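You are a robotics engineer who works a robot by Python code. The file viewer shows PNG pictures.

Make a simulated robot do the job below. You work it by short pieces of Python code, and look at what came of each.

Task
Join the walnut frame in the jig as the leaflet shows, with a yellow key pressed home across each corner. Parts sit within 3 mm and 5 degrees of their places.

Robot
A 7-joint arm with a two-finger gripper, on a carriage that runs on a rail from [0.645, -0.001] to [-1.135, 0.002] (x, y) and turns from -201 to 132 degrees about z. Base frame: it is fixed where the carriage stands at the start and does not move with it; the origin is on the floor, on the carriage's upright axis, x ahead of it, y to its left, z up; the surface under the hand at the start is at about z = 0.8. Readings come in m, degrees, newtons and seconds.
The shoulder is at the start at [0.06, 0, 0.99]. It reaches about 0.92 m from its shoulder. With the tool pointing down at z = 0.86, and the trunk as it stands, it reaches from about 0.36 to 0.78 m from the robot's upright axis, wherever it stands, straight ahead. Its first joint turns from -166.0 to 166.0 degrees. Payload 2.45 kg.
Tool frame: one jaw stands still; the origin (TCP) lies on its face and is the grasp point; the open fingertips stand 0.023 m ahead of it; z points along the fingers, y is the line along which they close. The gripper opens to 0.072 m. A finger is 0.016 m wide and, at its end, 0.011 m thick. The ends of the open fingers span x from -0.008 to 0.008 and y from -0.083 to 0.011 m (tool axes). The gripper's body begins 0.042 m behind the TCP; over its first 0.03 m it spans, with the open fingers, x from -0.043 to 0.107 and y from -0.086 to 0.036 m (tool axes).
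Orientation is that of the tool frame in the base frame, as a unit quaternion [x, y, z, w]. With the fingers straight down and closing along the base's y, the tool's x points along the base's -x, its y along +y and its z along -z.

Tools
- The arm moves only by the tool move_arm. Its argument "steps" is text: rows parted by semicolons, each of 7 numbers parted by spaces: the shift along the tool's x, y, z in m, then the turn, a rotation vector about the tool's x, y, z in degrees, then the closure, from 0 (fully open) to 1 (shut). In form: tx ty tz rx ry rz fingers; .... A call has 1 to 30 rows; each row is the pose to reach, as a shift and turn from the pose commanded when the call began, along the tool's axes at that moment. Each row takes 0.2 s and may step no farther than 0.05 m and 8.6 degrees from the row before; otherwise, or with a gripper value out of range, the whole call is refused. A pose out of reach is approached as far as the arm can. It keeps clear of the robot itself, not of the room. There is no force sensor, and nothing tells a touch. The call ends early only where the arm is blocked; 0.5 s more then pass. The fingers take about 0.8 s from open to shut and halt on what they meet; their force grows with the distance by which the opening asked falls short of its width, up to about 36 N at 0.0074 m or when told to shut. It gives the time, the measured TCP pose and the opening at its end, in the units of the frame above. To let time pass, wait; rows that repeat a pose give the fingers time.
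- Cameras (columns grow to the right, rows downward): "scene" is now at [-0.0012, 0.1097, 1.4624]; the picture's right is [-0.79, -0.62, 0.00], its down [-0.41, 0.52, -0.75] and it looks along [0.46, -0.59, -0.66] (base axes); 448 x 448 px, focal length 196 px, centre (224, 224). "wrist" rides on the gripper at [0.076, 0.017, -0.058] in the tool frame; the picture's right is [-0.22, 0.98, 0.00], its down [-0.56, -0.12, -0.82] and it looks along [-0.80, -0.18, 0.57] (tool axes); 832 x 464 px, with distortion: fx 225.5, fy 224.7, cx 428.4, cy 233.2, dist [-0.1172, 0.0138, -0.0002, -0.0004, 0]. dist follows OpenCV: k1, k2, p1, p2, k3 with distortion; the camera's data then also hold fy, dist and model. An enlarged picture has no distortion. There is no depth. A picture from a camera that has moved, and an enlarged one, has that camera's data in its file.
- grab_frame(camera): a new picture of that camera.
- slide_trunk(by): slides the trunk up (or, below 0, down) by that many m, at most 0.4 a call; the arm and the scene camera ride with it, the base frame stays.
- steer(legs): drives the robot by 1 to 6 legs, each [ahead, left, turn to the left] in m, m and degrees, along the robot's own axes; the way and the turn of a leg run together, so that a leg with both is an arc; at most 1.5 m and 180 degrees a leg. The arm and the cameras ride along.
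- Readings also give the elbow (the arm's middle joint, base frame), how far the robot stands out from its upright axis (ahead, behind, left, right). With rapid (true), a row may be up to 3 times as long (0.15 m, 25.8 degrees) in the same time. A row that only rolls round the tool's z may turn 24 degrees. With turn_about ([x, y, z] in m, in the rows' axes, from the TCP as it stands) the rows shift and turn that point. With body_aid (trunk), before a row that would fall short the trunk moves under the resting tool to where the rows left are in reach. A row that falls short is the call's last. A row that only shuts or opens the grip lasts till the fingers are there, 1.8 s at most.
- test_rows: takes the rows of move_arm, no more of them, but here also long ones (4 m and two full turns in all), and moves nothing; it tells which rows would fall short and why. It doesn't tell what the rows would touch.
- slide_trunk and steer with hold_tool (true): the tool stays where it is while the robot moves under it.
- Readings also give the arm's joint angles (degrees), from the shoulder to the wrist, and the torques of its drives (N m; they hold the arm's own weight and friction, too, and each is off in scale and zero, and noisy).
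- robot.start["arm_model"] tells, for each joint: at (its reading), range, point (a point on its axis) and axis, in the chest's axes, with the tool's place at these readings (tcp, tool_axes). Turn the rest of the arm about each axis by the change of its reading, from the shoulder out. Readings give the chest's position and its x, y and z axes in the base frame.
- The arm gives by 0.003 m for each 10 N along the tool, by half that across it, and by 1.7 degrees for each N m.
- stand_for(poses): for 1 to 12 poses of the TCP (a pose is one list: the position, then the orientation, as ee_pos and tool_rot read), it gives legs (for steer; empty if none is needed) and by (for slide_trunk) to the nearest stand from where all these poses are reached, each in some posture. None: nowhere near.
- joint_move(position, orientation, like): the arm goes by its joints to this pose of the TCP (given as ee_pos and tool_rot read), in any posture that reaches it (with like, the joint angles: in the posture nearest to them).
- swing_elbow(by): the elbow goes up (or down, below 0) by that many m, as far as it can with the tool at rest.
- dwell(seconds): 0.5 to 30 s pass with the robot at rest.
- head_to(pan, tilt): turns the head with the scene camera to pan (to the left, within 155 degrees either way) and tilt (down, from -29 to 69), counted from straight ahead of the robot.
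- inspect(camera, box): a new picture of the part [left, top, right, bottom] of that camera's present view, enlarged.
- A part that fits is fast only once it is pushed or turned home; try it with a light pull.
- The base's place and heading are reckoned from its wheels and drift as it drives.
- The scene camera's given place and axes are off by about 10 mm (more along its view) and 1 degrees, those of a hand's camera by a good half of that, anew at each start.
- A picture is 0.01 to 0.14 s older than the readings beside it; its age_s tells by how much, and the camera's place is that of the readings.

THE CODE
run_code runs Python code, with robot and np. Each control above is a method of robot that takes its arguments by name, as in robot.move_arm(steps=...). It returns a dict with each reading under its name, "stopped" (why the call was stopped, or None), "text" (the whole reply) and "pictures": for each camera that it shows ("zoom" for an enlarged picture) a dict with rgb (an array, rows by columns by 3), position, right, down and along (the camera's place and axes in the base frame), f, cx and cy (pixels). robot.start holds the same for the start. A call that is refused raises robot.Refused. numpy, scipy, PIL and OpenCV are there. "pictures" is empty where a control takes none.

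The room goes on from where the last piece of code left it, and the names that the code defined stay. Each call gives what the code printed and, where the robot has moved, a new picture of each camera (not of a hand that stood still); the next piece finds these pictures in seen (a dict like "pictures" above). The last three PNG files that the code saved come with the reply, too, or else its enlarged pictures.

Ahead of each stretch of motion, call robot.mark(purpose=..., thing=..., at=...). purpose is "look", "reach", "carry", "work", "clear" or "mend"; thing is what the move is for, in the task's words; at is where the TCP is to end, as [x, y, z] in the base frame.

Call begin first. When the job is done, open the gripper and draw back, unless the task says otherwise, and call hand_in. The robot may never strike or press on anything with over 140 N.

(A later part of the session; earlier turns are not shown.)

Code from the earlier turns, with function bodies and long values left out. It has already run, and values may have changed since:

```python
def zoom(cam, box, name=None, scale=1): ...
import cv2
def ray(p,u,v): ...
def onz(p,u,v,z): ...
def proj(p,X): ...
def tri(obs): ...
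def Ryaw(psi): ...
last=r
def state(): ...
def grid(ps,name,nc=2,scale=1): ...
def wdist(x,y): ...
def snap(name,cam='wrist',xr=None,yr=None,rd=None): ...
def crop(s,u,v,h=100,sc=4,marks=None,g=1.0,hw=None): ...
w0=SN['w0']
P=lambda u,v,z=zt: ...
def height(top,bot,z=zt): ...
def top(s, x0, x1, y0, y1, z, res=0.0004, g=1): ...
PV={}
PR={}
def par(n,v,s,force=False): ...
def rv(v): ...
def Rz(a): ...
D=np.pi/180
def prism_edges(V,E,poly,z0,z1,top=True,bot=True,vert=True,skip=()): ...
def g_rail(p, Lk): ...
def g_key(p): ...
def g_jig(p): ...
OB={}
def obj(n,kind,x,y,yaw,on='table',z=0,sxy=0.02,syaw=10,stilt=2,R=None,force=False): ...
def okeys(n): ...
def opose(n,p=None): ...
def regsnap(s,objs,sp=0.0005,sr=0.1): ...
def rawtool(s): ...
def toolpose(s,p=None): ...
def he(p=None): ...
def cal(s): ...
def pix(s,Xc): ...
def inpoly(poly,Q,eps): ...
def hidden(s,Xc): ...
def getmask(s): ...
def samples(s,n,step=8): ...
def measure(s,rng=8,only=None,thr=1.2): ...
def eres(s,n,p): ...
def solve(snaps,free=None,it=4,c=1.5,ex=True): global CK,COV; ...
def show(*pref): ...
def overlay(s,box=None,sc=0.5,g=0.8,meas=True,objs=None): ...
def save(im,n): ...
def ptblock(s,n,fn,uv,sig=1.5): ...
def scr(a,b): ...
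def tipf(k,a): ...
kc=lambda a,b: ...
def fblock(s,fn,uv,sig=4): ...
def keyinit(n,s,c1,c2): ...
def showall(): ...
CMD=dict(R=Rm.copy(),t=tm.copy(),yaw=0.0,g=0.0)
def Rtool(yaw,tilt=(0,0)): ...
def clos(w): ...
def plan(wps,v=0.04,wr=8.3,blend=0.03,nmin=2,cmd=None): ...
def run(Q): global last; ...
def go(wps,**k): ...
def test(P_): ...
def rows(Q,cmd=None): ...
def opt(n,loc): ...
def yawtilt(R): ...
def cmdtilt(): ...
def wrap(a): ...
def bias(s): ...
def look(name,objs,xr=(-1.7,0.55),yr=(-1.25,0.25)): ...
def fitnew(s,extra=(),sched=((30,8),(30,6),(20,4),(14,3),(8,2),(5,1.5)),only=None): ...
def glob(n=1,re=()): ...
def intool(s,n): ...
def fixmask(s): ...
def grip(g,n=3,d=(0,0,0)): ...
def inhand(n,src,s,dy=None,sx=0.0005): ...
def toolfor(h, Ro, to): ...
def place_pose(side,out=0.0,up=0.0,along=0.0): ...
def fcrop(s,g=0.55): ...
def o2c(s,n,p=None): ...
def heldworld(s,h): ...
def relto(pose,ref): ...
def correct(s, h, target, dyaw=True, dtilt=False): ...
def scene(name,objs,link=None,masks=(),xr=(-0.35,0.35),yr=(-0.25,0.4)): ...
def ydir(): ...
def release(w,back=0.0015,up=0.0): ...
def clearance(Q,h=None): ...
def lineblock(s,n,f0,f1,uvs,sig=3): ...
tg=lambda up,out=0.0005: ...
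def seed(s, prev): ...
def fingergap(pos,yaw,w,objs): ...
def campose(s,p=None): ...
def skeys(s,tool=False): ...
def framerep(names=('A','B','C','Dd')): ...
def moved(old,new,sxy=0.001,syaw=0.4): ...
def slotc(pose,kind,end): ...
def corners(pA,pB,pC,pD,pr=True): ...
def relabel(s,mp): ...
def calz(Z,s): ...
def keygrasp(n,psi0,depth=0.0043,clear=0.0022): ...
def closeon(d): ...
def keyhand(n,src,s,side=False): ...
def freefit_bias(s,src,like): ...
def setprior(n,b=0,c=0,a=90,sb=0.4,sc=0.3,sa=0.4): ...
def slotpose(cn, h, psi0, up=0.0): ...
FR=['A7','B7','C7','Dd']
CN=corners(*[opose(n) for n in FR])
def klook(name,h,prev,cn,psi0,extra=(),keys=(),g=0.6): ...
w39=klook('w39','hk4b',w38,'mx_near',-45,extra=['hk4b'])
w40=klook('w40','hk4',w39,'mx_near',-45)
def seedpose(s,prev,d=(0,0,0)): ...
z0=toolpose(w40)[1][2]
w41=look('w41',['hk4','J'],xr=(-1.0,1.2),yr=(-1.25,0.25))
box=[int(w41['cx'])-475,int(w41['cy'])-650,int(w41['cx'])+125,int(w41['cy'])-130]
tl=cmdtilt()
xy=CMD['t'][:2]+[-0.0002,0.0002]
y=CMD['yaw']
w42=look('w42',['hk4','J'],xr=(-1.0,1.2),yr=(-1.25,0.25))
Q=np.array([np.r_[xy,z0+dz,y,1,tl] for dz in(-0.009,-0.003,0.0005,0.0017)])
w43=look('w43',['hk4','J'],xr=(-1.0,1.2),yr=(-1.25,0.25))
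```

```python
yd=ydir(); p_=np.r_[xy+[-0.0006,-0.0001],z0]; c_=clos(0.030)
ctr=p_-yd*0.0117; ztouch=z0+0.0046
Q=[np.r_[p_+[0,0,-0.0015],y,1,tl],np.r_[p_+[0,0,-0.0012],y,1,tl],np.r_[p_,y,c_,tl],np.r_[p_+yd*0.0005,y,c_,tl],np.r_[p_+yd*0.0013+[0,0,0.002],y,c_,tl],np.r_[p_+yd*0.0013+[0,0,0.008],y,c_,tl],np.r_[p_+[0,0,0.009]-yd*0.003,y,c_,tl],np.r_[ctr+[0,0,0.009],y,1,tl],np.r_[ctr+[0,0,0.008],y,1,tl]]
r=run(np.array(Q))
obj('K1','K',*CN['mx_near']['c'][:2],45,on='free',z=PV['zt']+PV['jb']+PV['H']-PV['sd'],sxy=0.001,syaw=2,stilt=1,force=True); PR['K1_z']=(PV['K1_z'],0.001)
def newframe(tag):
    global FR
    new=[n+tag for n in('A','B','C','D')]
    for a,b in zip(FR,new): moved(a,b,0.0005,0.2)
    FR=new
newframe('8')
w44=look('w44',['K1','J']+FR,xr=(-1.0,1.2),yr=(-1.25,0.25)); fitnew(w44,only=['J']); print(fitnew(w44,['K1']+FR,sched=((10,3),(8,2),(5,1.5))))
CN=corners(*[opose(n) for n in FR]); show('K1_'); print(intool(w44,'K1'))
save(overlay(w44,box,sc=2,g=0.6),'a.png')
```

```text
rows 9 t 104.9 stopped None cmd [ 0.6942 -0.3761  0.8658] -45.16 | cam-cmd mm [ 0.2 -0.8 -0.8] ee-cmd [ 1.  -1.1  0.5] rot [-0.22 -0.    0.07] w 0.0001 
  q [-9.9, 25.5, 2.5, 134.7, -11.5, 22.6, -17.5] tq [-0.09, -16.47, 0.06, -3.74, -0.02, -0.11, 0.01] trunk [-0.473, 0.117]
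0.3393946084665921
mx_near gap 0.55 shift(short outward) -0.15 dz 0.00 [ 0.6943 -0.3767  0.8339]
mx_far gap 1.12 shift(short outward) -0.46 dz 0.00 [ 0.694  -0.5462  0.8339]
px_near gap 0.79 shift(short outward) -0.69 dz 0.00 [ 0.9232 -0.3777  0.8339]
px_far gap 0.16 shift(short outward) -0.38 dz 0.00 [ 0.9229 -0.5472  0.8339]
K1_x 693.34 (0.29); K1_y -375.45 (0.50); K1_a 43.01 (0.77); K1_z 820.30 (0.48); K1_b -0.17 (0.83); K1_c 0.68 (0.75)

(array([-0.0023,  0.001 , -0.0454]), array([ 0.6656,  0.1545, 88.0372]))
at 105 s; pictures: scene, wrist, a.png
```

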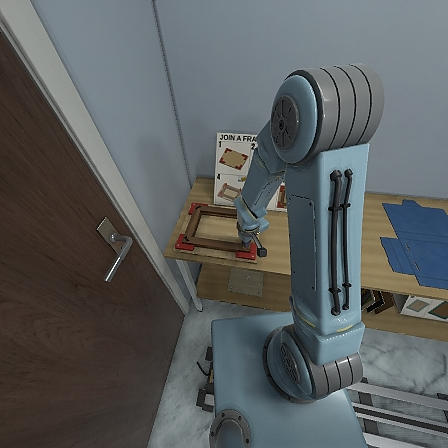

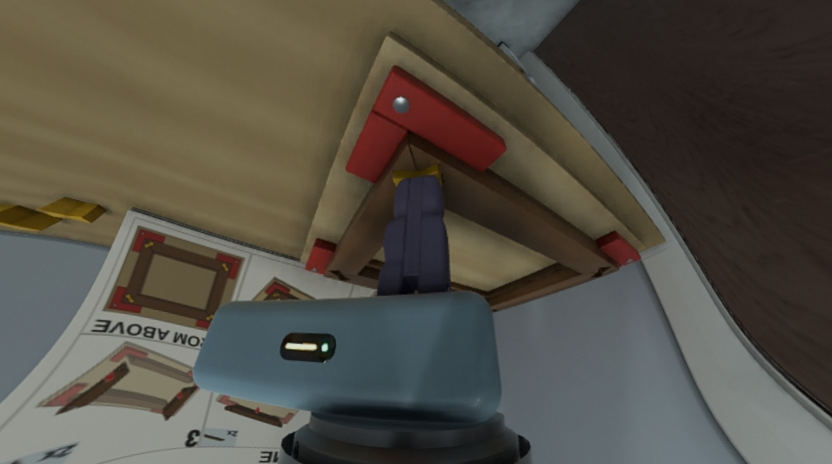

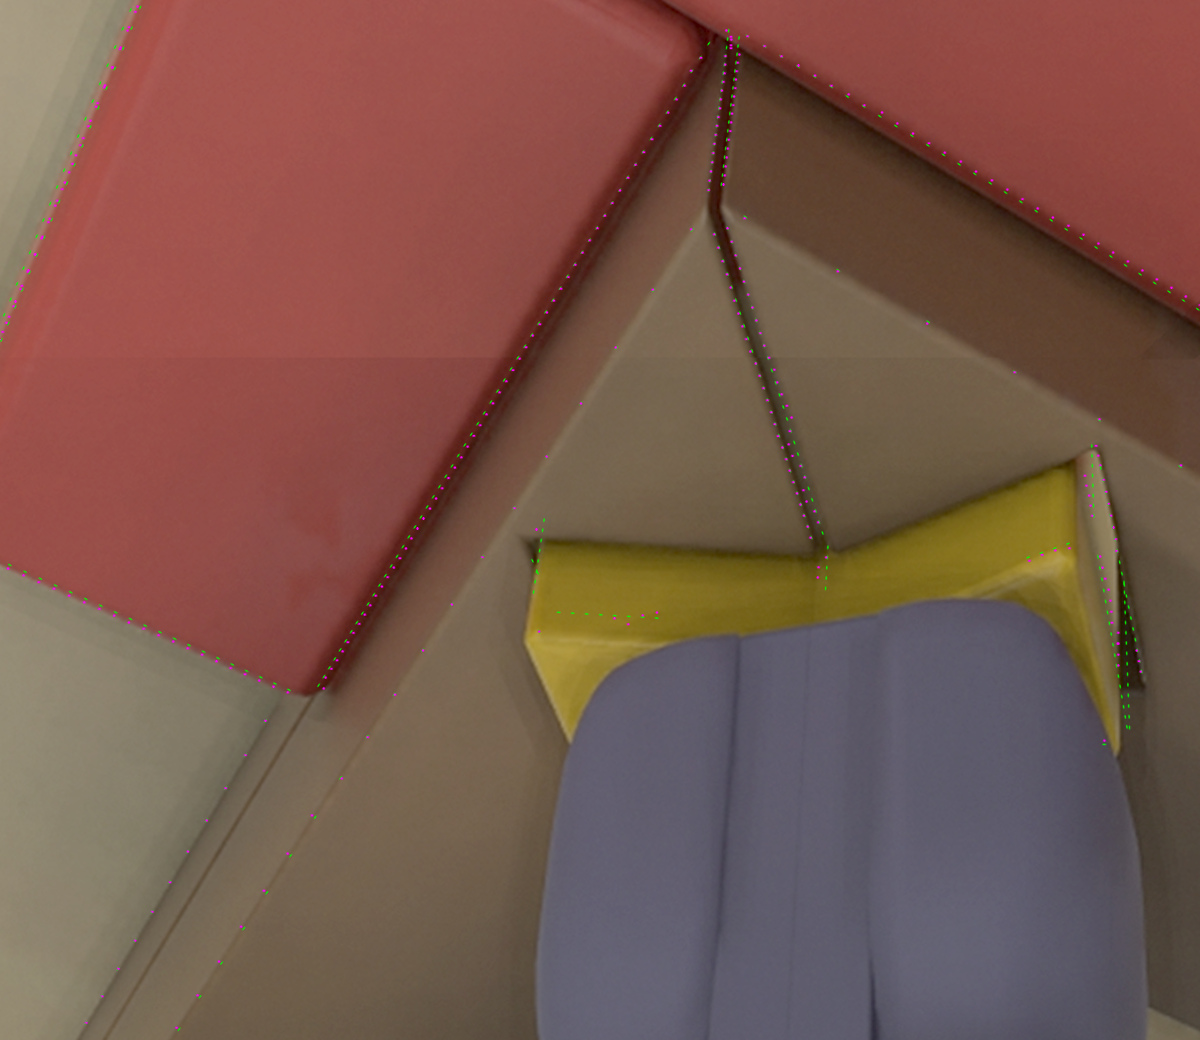

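```python
pc=CMD['t'][:2]+[-0.0003,0.0008]
r=run(np.array([np.r_[pc,ztouch+dz,y,1,tl] for dz in(0.0,-0.004,-0.009,-0.012,-0.012)]))
w45=look('w45',['J'],xr=(-1.0,1.2),yr=(-1.25,0.25)); seedpose(w45,w44,(0,0.0005,-0.003)); fitnew(w45); print(toolpose(w45)[1],ztouch)
box2=[box[0]+150,box[1],box[2]+60,box[3]]
grid([overlay(w44,box2,sc=1.8,g=0.6,objs=[]),overlay(w45,box2,sc=1.8,g=0.6,objs=[])],'a.png')
```

```text
rows 5 t 106.0 stopped None cmd [ 0.6939 -0.3753  0.8502] -45.16 | cam-cmd mm [ 1.2 -1.4 15.4] ee-cmd [ 1.3 -1.1 12.9] rot [-0.43 -0.38  0.16] w 0.0001 
  q [-9.7, 26.0, 2.7, 134.8, -11.2, 21.4, -17.2] tq [0.98, -3.55, 0.04, 0.37, -0.13, -0.32, -0.07] trunk [-0.473, 0.117]
[ 0.6949 -0.3764  0.863 ] 0.862217841329924
at 106 s; pictures: scene, wrist, a.png
```

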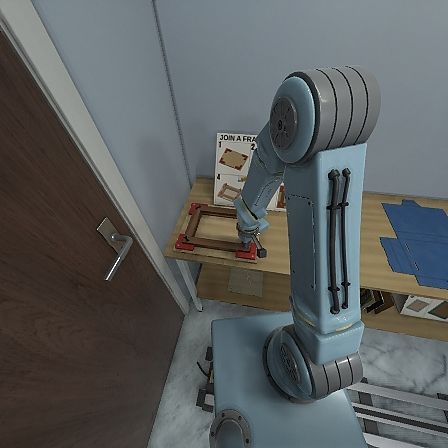

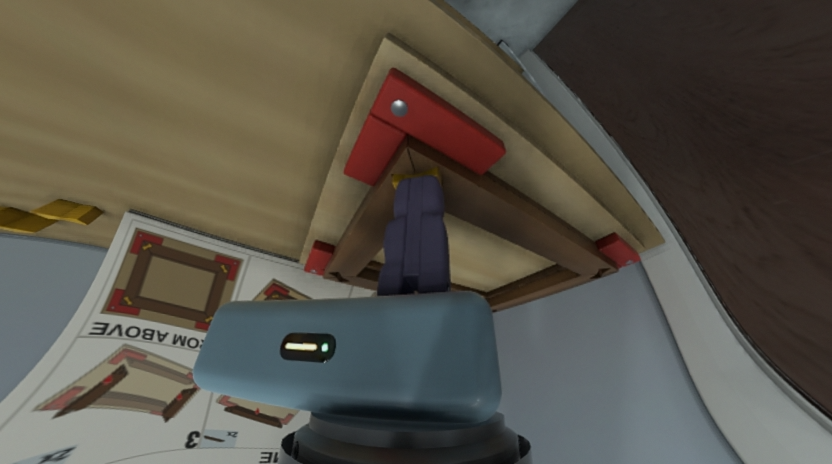

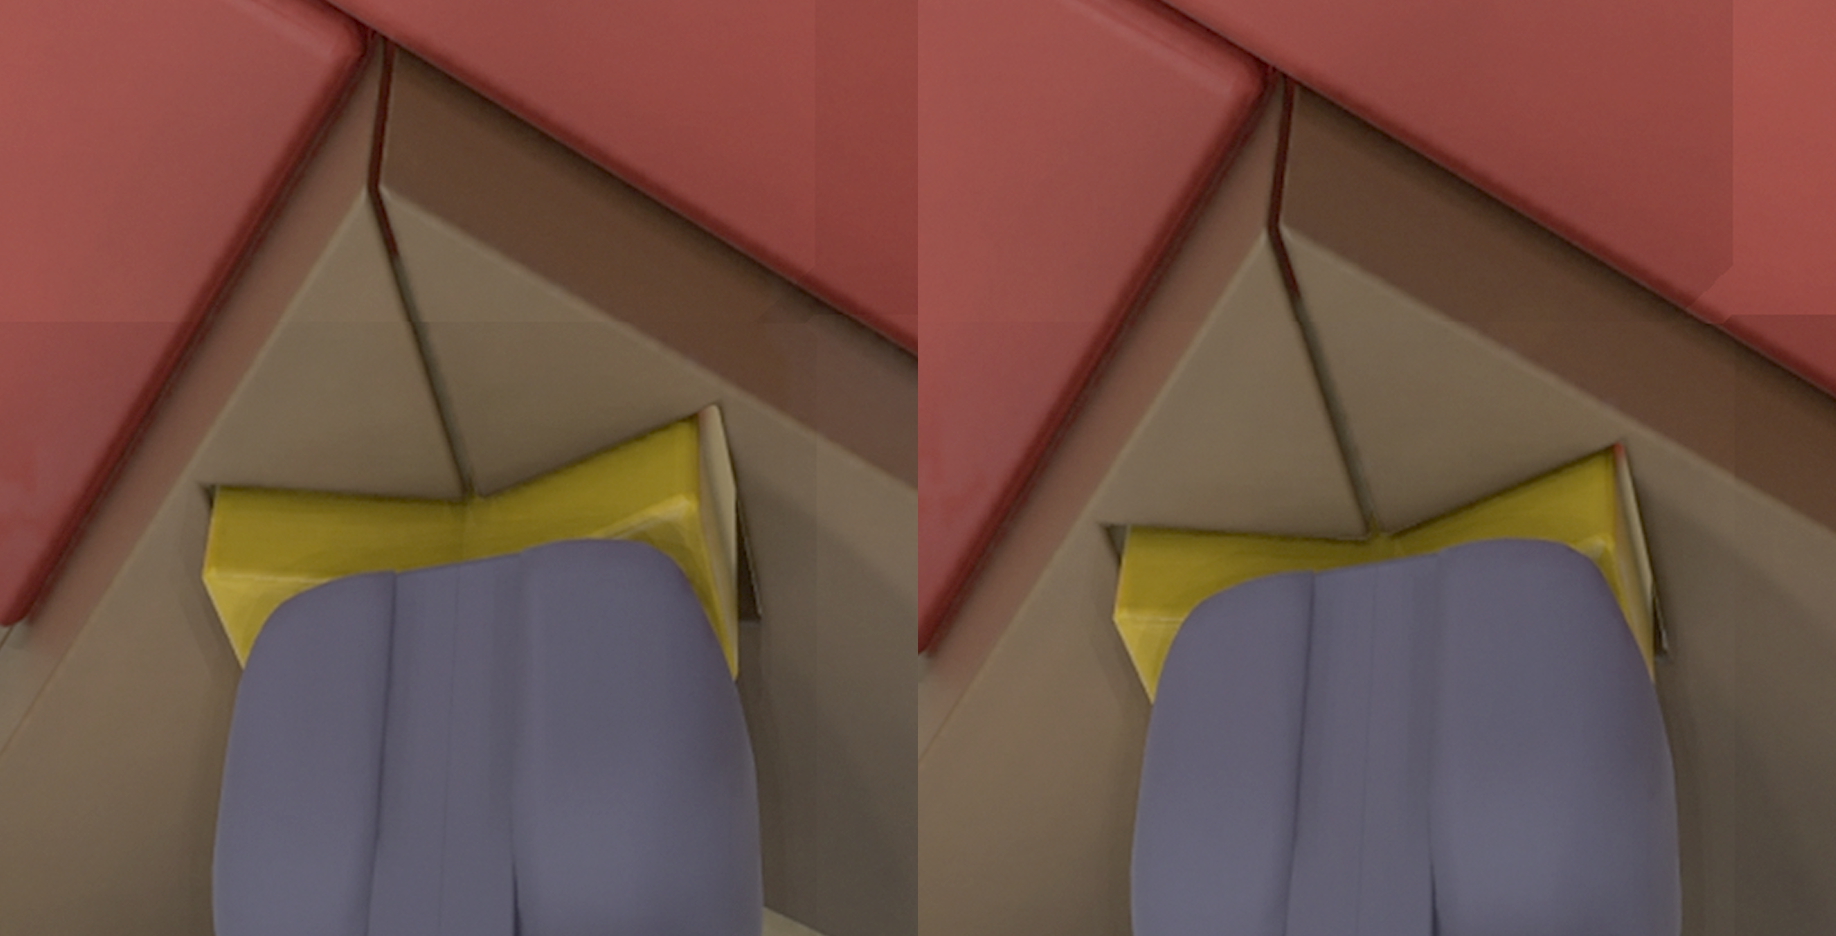

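```python
ztouch=0.8630
r=run(np.array([np.r_[pc,ztouch+dz,y,1,tl] for dz in(-0.016,-0.019,-0.019)]))
gk=np.r_[CN['mx_near']['c'][:2],z0+0.0006]+yd*(PV['kl']/2+0.0013)+[-0.0003,0.0005,0]
Q=[np.r_[pc,ztouch-0.010,y,1,tl],np.r_[pc,ztouch-0.001,y,1,tl],np.r_[pc,ztouch+0.004,y,1,tl],np.r_[(pc+gk[:2])/2,ztouch+0.005,y,c_,tl],np.r_[gk[:2],ztouch+0.005,y,c_,tl],np.r_[gk[:2],ztouch+0.004,y,c_,tl],np.r_[gk[:2],ztouch,y,c_,tl],np.r_[gk,y,c_,tl]]
r=run(np.array(Q))
PV['K1_x'],PV['K1_y']=CN['mx_near']['c'][:2]; PV['K1_a']=45*D; PV['K1_b']=PV['K1_c']=0; PV['K1_z']=PR['K1_z'][0]
w46=look('w46',['K1','J']+FR,xr=(-1.0,1.2),yr=(-1.25,0.25)); fitnew(w46,only=['J']); print(fitnew(w46,['K1']+FR,sched=((10,3),(8,2),(5,1.5))))
CN=corners(*[opose(n) for n in FR]); show('K1_'); print(intool(w46,'K1'))
save(overlay(w46,box,sc=2,g=0.6),'a.png')
```

```text
rows 3 t 106.7 stopped None cmd [ 0.6939 -0.3753  0.844 ] -45.16 | cam-cmd mm [ 0. -1. 20.] ee-cmd [ 1.3 -1.1 19. ] rot [-0.51 -0.39  0.21] w 0.0001 
  q [-9.7, 26.1, 2.6, 134.8, -11.2, 21.2, -17.1] tq [0.93, 3.94, -0.2, 2.33, -0.12, -0.55, 0.01] trunk [-0.473, 0.117]
rows 8 t 108.6 stopped None cmd [ 0.7037 -0.3665  0.858 ] -45.16 | cam-cmd mm [-0.7  0.4  1.8] ee-cmd [0.4 1.5 0.6] rot [-0.02 -0.21  0.02] w 0.0302 
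  q [-11.9, 26.1, 2.3, 135.7, -10.9, 20.7, -15.1] tq [-0.03, -16.23, 0.16, -3.88, 0.03, -0.11, 0.01] trunk [-0.473, 0.117]
0.3747683670110997
mx_near gap 0.06 shift(short outward) 0.26 dz 0.00 [ 0.6941 -0.3766  0.8339]
mx_far gap 1.56 shift(short outward) -0.37 dz 0.00 [ 0.6937 -0.546   0.8339]
px_near gap 0.98 shift(short outward) -0.37 dz 0.00 [ 0.9232 -0.3778  0.8339]
px_far gap 0.23 shift(short outward) -0.25 dz 0.00 [ 0.9229 -0.5472  0.8339]
K1_x 694.25 (0.25); K1_y -376.95 (0.62); K1_a 45.12 (0.65); K1_z 820.23 (0.50); K1_b -0.50 (0.68); K1_c -0.70 (0.66)

(array([ 0.0007, -0.0129, -0.039 ]), array([ 0.1759, -1.2455, 90.1509]))
at 109 s; pictures: scene, wrist, a.png
```

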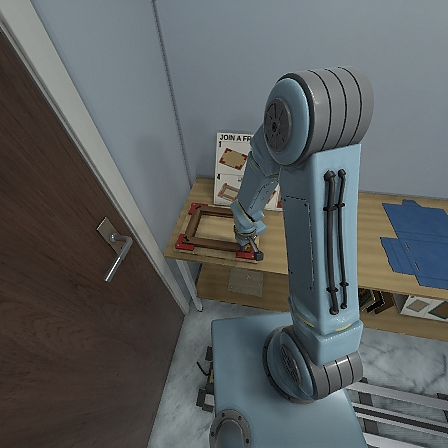

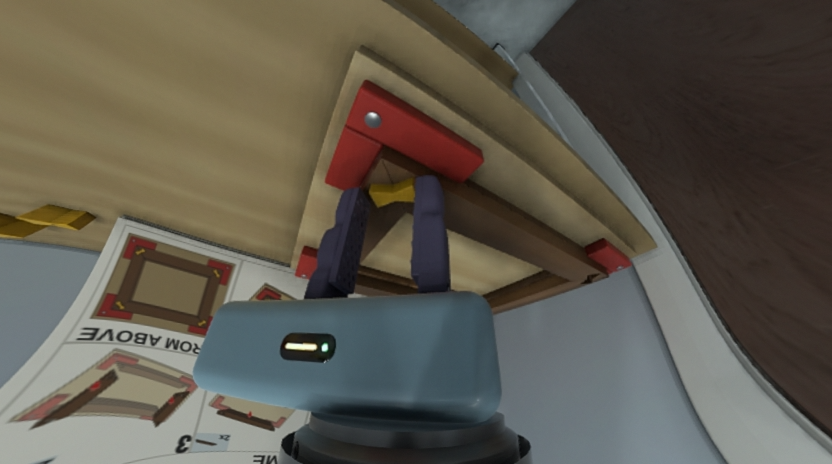

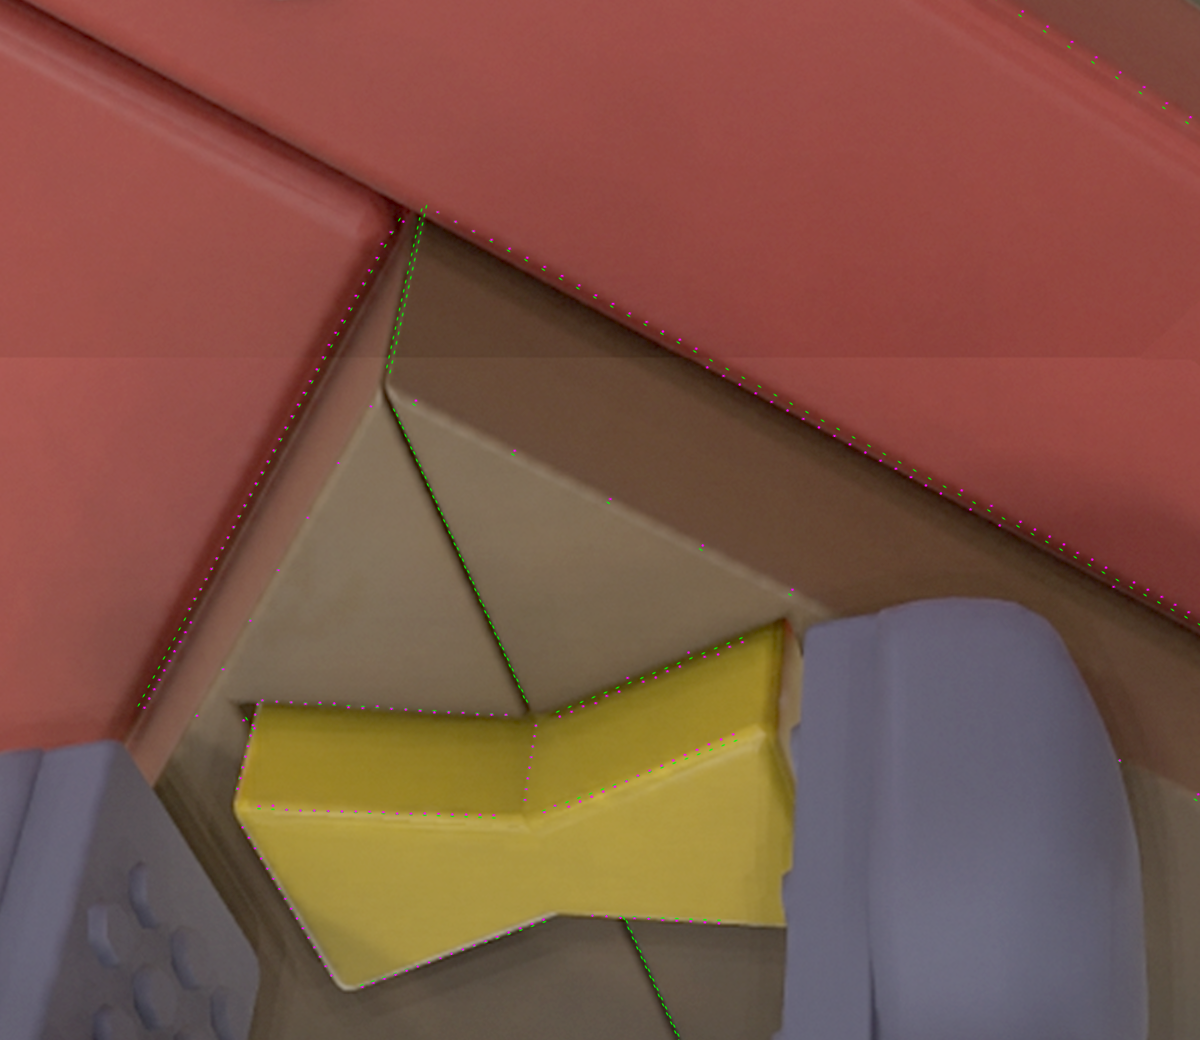

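```python
p_=CMD['t']-yd*0.0006
r=run(np.array([np.r_[p_,y,1,tl],np.r_[p_,y,1,tl],np.r_[p_,y,1,tl],np.r_[p_+[0,0,0.0015],y,1,tl],np.r_[p_+[0,0,0.0025],y,1,tl]]))
w47=look('w47',['J'],xr=(-1.0,1.2),yr=(-1.25,0.25)); fitnew(w47); print(toolpose(w47)[1]-toolpose(w46)[1])
grid([overlay(w46,box,sc=1.6,g=0.6,objs=[]),overlay(w47,box,sc=1.6,g=0.6,objs=[])],'a.png')
```

```text
rows 5 t 110.4 stopped None cmd [ 0.7032 -0.367   0.8605] -45.16 | cam-cmd mm [0.1 0.3 0.1] ee-cmd [ 1.5  0.6 -0.6] rot [-0.02  0.06  0.12] w 0.0235 
  q [-12.3, 26.1, 2.0, 135.5, -11.2, 21.1, -14.9] tq [-0.89, -16.92, 1.23, -4.35, 0.1, -0.15, 0.01] trunk [-0.473, 0.117]
[ 0.0003 -0.0008  0.001 ]
at 110 s; pictures: scene, wrist, a.png
```

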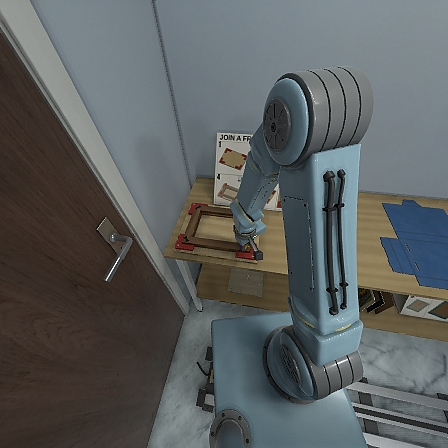

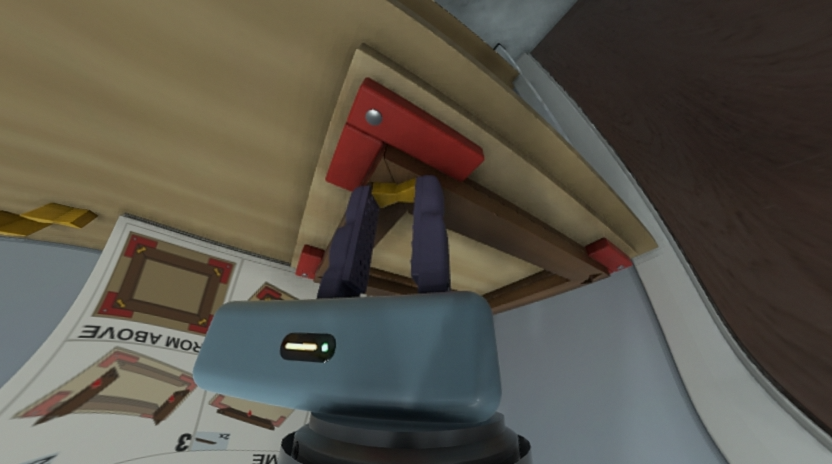

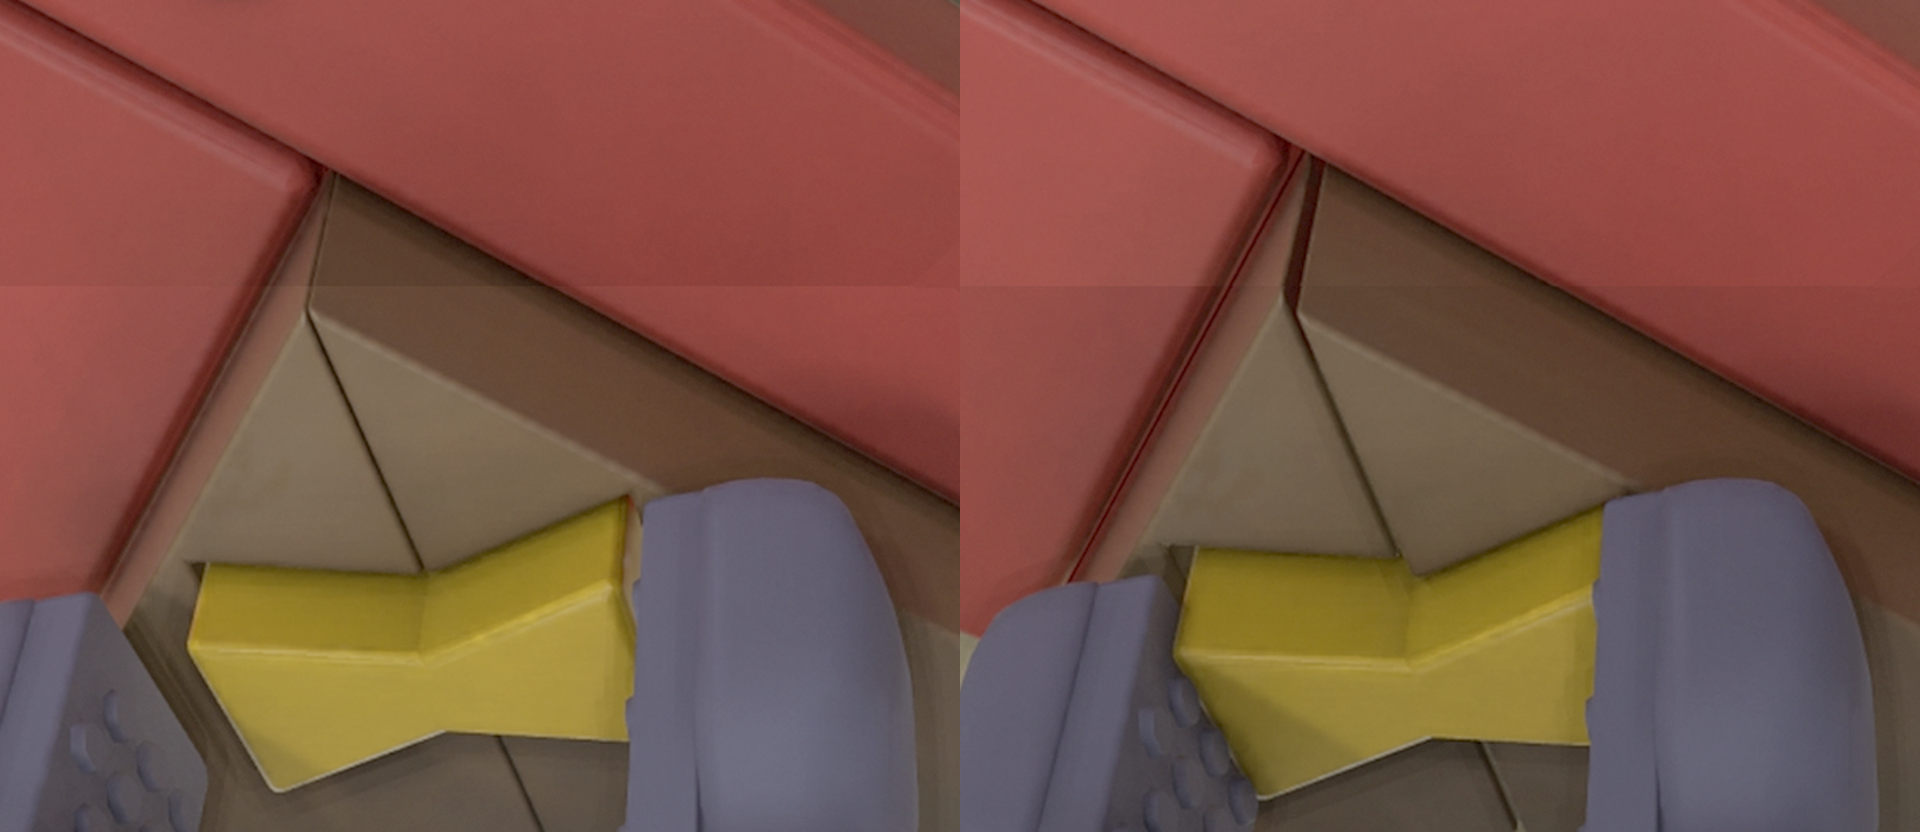

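```python
p_=CMD['t']-yd*0.0011+[0,0,0.0003]
r=go([(p_,y,1,tl)],v=0.003)
w48=look('w48',['J'],xr=(-1.0,1.2),yr=(-1.25,0.25)); fitnew(w48); print(toolpose(w48)[1]-toolpose(w46)[1])
grid([overlay(w47,box,sc=1.6,g=0.6,objs=[]),overlay(w48,box,sc=1.6,g=0.6,objs=[])],'a.png')
```

```text
rows 2 t 111.2 stopped None cmd [ 0.7024 -0.3677  0.8608] -45.16 | cam-cmd mm [-0.7 -0.4 -0.3] ee-cmd [ 2.  -0.1  0.1] rot [-0.02  0.03  0.13] w 0.0235 
  q [-12.1, 26.0, 2.2, 135.3, -11.3, 21.4, -15.3] tq [0.76, -16.47, 0.5, -3.86, 0.09, -0.24, -0.03] trunk [-0.473, 0.117]
[ 0.0003 -0.0017  0.0016]
at 111 s; pictures: scene, wrist, a.png
```

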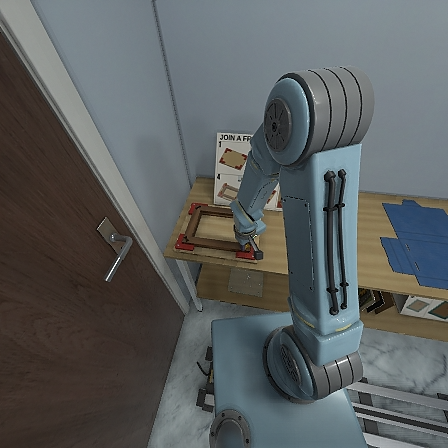

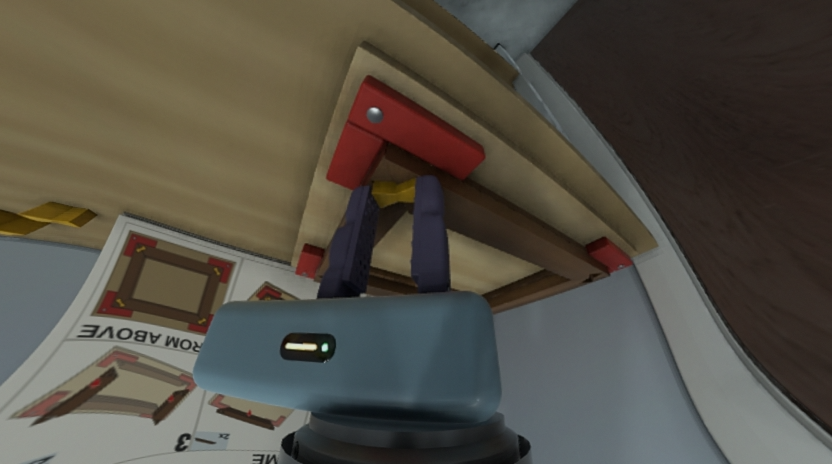

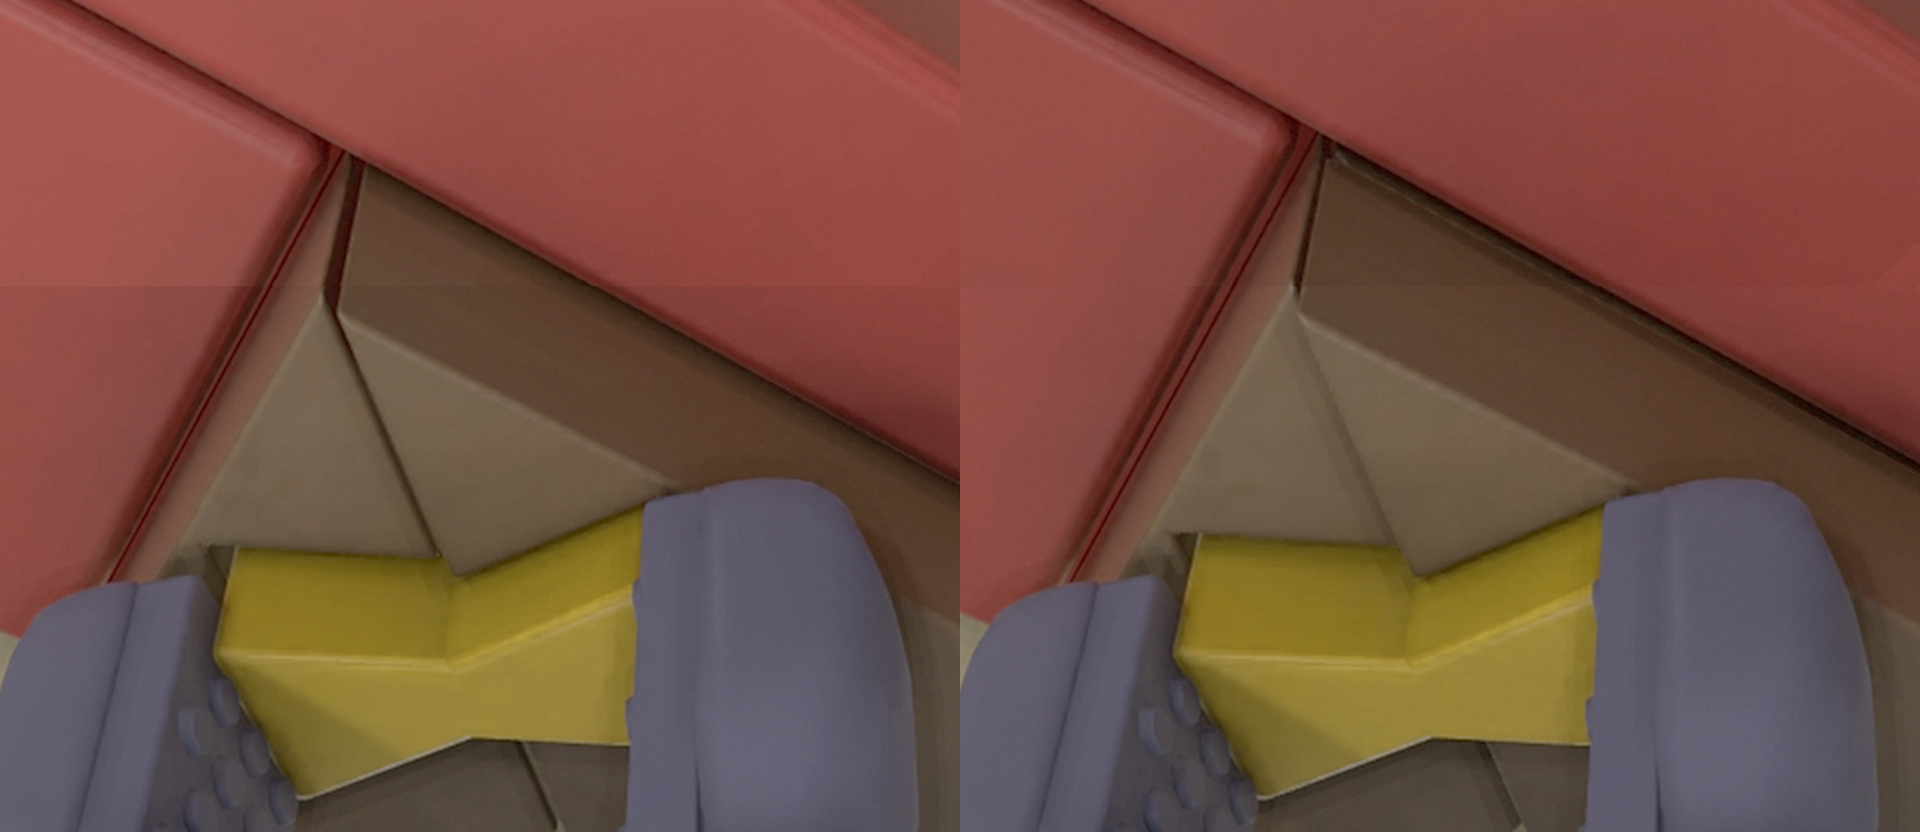

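```python
import inspect
print(CMD)
print(list(OB.keys()))
r=robot.grab_frame(camera='scene'); save(r['pictures']['scene']['rgb'],'a.png')
r=robot.grab_frame(camera='wrist'); save(r['pictures']['wrist']['rgb'],'b.png')
```

```text
{'R': array([[-0.7051,  0.709 , -0.0116],
       [ 0.7091,  0.7051, -0.0102],
       [ 0.0009, -0.0154, -0.9999]]), 't': array([ 0.7024, -0.3677,  0.8608]), 'yaw': -45.15833137171968, 'g': 1.0}
['J', 'r1', 'r2', 'r3', 'r4', 'k1', 'k2', 'k3', 'k4', 'h1', 'r1b', 'h1b', 'A', 'h2', 'h2b', 'B', 'h4', 'A1', 'B1', 'A2', 'B2', 'h4b', 'A3', 'B3', 'h4c', 'A4', 'B4', 'h4d', 'C', 'A5', 'B5', 'h3', 'A6', 'B6', 'C6', 'h3b', 'h3c', 'h3d', 'h3e', 'Dd', 'A7', 'B7', 'C7', 'hk4', 'tmp', 'hk4b', 'K1', 'A8', 'B8', 'C8', 'D8']
at 111 s; pictures: a.png, b.png
```

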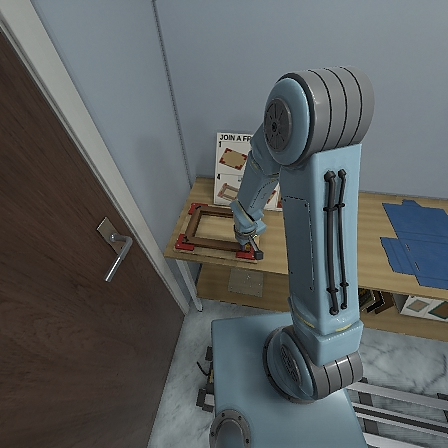

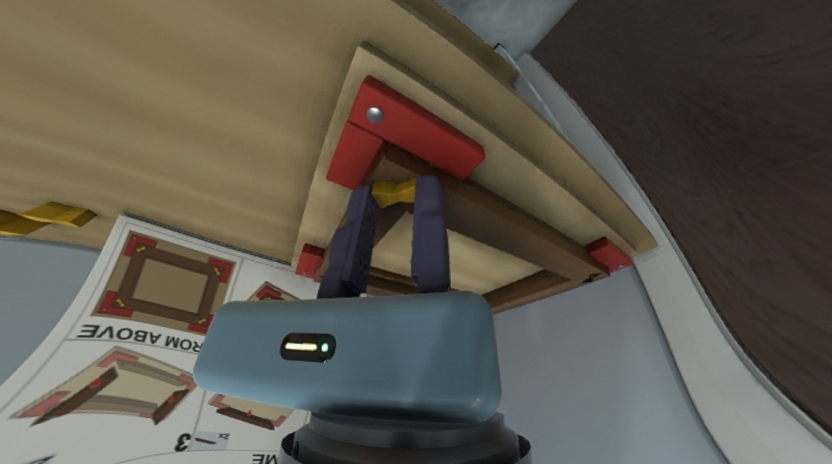

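```python
print(last['joint angles'])
for n,ps in (('k2',45),('k1',28)):
    print(n,keygrasp(n,ps),PV[n+'_a']/D)
p2,ps2=keygrasp('k2',45,depth=0.0045)
test([(CMD['t']+[0,0,0.05],-45),((0.5,-0.45,0.92),0),(p2+[0,0,0.05],ps2),(p2,ps2)])
print(robot.start['arm_model'])
```

```text
[-12.1, 26.0, 2.2, 135.3, -11.3, 21.4, -15.3]
k2 (array([ 0.2694, -0.5557,  0.838 ]), np.float64(45.34536916834503)) -44.654630831654984
k1 (array([ 0.3272, -0.6851,  0.838 ]), np.float64(27.989346248132563)) -62.01065375186742
every row is in reach
{'at': [88.44, 9.52, -4.45, 107.54, -19.9, 74.19, -113.92], 'range': [[-164.0, 164.0], [-84.0, 118.0], [-147.0, 147.0], [2.0, 147.0], [-164.0, 164.0], [-164.0, 164.0], [-172.0, 172.0]], 'point': [[0.06, 0.0, -0.1684], [0.06, 0.0, 0.0], [0.0606, -0.0201, 0.1201], [0.0599, -0.1048, 0.394], [0.0543, -0.2144, 0.3809], [0.0433, -0.4105, 0.2808], [0.0433, -0.4105, 0.2108]], 'axis': [[0.0, 0.0, -1.0], [0.9996, 0.0273, 0.0], [0.0045, -0.1653, 0.9862], [0.9987, -0.0493, -0.0128], [-0.0497, -0.8894, -0.4544], [0.7915, -0.3511, -0.5002], [-0.0001, 0.0, -1.0]], 'slides': [False, False, False, False, False, False, False], 'tcp': [0.0433, -0.4105, 0.0992], 'tool_axes': [[-1.0, 0.0, 0.0001], [0.0, 1.0, 0.0], [-0.0001, 0.0, -1.0]]}
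at 111 s; pictures: scene, wrist
```

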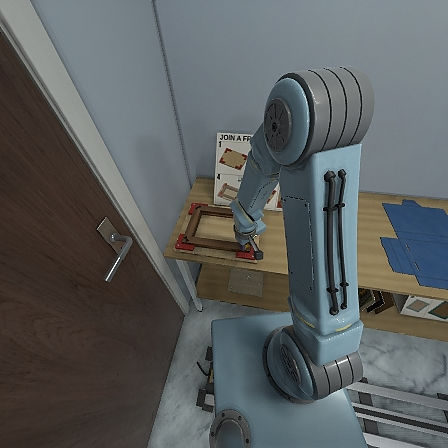

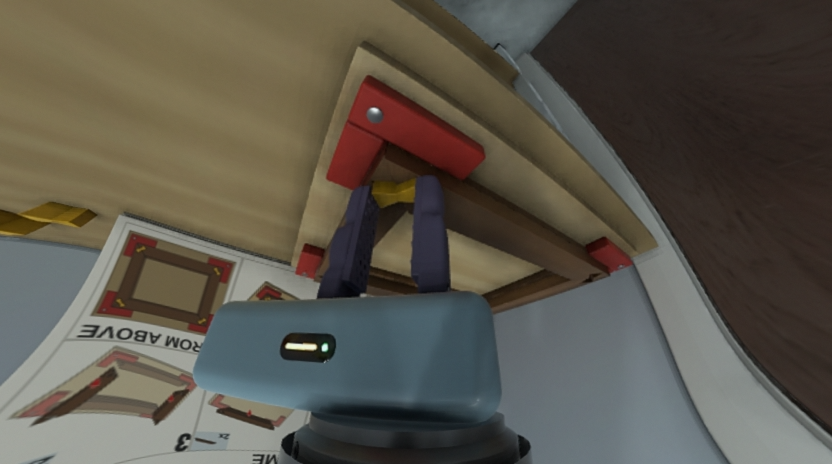

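```python
p=robot.inspect(camera='scene',box=[215,185,290,270])['pictures']['zoom']
im=p['rgb'].copy()
def prj(p,X):
    d=np.atleast_2d(X)-np.array(p['position']); z=d@np.array(p['along'])
    return np.c_[d@np.array(p['right'])/z*p['f']+p['cx'],d@np.array(p['down'])/z*p['f']+p['cy']]
print(im.shape)
B=np.array([(x,y,-.042) for x,y in((-.043,-.086),(.107,-.086),(.107,.036),(-.043,.036))])
uv=prj(p,B@CMD['R'].T+CMD['t']); cv2.polylines(im,[uv.astype(np.int32)],True,(0,255,0),1)
B[:,2]=-.072; uv=prj(p,B@CMD['R'].T+CMD['t']); cv2.polylines(im,[uv.astype(np.int32)],True,(255,255,0),1)
save(cv2.resize(im,None,fx=1.6,fy=1.6),'a.png')
print({k:round(v,4) for k,v in PV.items() if '_' not in k})
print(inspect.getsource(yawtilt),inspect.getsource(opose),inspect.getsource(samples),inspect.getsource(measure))
```

```text
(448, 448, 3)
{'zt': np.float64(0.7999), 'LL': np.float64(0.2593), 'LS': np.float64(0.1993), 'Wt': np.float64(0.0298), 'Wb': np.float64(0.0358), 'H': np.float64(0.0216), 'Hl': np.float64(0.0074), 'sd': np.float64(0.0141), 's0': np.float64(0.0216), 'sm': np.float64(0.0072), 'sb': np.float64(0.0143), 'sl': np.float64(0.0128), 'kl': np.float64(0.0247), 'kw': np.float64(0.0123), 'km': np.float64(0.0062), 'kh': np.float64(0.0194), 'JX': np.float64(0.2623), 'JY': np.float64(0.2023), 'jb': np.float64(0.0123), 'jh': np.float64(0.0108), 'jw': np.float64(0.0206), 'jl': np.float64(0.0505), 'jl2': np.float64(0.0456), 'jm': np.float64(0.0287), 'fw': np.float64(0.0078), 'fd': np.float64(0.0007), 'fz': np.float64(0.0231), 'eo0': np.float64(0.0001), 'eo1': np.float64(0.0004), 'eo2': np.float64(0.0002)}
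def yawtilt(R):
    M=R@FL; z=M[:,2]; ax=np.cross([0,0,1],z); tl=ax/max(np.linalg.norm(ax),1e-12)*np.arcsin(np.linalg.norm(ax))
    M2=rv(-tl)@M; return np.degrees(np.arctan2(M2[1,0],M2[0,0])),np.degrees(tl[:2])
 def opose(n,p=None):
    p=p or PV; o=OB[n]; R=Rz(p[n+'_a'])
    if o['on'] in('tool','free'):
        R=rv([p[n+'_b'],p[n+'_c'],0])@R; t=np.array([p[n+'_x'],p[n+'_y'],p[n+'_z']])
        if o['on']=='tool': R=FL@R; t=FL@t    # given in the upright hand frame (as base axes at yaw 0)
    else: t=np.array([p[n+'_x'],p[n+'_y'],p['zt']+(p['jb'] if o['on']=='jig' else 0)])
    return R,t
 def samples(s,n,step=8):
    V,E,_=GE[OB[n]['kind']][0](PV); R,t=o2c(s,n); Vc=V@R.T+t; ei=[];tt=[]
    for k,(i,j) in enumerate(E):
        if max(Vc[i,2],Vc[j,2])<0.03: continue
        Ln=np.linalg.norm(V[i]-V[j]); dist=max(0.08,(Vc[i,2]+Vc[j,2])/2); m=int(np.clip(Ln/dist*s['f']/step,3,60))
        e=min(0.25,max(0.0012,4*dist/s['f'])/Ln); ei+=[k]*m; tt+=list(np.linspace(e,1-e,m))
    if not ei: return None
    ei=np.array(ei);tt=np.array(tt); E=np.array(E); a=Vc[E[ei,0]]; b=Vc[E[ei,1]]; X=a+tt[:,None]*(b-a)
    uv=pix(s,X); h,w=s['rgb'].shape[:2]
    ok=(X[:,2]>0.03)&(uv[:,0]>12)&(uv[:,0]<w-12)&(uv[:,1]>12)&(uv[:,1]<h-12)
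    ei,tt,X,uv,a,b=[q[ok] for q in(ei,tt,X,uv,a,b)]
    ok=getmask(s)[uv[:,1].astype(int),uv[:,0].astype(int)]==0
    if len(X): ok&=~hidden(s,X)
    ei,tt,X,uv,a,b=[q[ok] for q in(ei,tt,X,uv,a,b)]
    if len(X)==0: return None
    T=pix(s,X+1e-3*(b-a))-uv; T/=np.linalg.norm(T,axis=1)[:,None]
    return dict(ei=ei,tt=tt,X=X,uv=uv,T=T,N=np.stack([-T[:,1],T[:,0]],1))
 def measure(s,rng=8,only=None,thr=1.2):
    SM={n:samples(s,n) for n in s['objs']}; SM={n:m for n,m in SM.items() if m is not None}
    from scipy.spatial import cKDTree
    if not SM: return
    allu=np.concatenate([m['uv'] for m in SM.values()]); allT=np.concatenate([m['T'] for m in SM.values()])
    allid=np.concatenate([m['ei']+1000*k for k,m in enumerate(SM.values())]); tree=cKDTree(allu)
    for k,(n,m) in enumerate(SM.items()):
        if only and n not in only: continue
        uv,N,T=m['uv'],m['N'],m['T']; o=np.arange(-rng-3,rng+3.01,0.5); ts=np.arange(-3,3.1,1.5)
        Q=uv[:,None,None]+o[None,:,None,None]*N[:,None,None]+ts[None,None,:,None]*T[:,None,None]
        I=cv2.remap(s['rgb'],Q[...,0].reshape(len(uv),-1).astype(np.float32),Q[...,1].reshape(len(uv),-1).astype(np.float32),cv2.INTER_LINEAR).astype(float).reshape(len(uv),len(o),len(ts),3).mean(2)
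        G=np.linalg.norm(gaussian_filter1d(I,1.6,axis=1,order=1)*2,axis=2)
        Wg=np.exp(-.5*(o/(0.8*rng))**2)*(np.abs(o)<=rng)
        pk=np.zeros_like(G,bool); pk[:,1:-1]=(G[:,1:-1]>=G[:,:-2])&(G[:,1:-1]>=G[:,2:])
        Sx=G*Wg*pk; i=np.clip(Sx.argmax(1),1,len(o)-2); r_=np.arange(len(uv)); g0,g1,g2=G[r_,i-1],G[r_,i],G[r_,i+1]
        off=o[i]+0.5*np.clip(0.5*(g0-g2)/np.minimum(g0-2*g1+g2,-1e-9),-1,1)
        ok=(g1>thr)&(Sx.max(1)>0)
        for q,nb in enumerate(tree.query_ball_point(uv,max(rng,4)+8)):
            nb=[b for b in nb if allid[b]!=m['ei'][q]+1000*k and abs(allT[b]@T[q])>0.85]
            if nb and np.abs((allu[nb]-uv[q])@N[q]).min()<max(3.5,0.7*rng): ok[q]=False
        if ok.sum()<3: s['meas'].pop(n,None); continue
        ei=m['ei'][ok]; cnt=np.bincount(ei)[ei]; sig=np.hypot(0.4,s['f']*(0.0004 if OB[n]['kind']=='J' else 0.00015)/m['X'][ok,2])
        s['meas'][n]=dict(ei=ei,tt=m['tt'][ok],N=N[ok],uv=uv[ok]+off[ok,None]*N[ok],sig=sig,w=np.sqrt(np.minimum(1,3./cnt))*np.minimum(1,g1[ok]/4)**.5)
at 111 s; pictures: a.png
```

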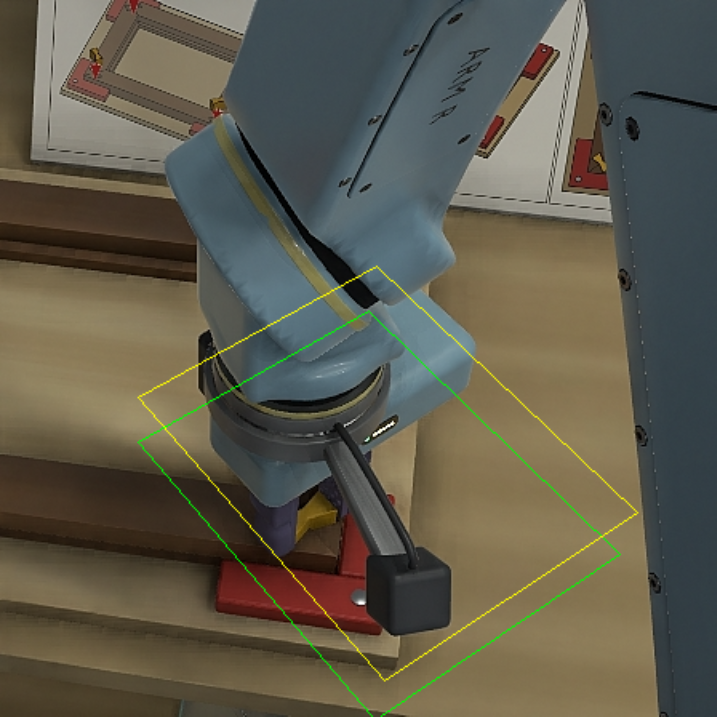

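```python
p2,ps2=keygrasp('k2',45,depth=0.0055)
robot.mark(purpose='clear',thing='yellow key in the near left corner',at=[0.7033,-0.3668,0.885])
t=CMD['t'].copy(); y=CMD['yaw']; tl=cmdtilt(); d=ydir()*0.0013; d[2]=0
t0=np.r_[t[:2],0.858]
Q=[np.r_[t0,y,1,tl],np.r_[t0,y,1,tl],np.r_[t0,y,clos(0.030),tl],np.r_[t0+0.4*d,y,clos(0.030),tl],np.r_[t0+d+[0,0,0.001],y,clos(0.030),tl],np.r_[t0+d+[0,0,0.008],y,clos(0.030),tl],np.r_[t0+d+[0,0,0.025],y,clos(0.030),tl]]
run(np.array(Q))
hov=p2+[0,0,0.022]
robot.mark(purpose='reach',thing='second yellow key',at=list(map(float,p2)))
go([(CMD['t']+[-0.03,-0.005,0.025],-40,clos(0.032)),(hov+[0.06,0.03,0.04],33,clos(0.034)),(hov,ps2,clos(0.034))],v=0.045)
s=look('w49',['k1','k2','k3'],xr=(-1.2,1.2))
for i in range(3): PV['w49_t%d'%i]=0
print(fitnew(s),bias(s))
save(overlay(s,sc=0.4),'a.png')
u,v=int(s['cx']),int(s['cy']); save(overlay(s,[u-475,v-850,u+225,v-130],sc=1.4,g=0.7),'b.png')
```

```text
rows 7 t 113.3 stopped None cmd [ 0.7034 -0.3668  0.883 ] -45.16 | cam-cmd mm [ 0.1 -1.1  0.1] ee-cmd [ 0.1 -0.3  0.3] rot [ 0.08 -0.01  0.1 ] w 0.0293 
  q [-11.1, 22.7, 3.2, 134.8, -11.7, 25.8, -17.1] tq [0.62, -15.73, 0.66, -4.41, -0.04, -0.08, -0.06] trunk [-0.473, 0.117]
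rows 14 t 116.4 stopped None cmd [ 0.2694 -0.5557  0.8588] 45.35 | cam-cmd mm [-0.1 -1.9  1.8] ee-cmd [ 1.4 -2.3  1.1] rot [ 0.2  -0.27 -0.26] w 0.0332 
  q [58.6, 47.1, 24.0, 91.7, -38.4, 54.5, -158.7] tq [-0.07, -25.01, 2.89, -6.15, 0.04, -0.13, 0.0] trunk [-0.473, 0.117]
0.7930605566008256 (array([ 0.0004, -0.0017,  0.0015]), np.float64(-0.050612092640164974), array([ 0.2629, -0.3258]))
at 116 s; pictures: scene, wrist, a.png, b.png
```

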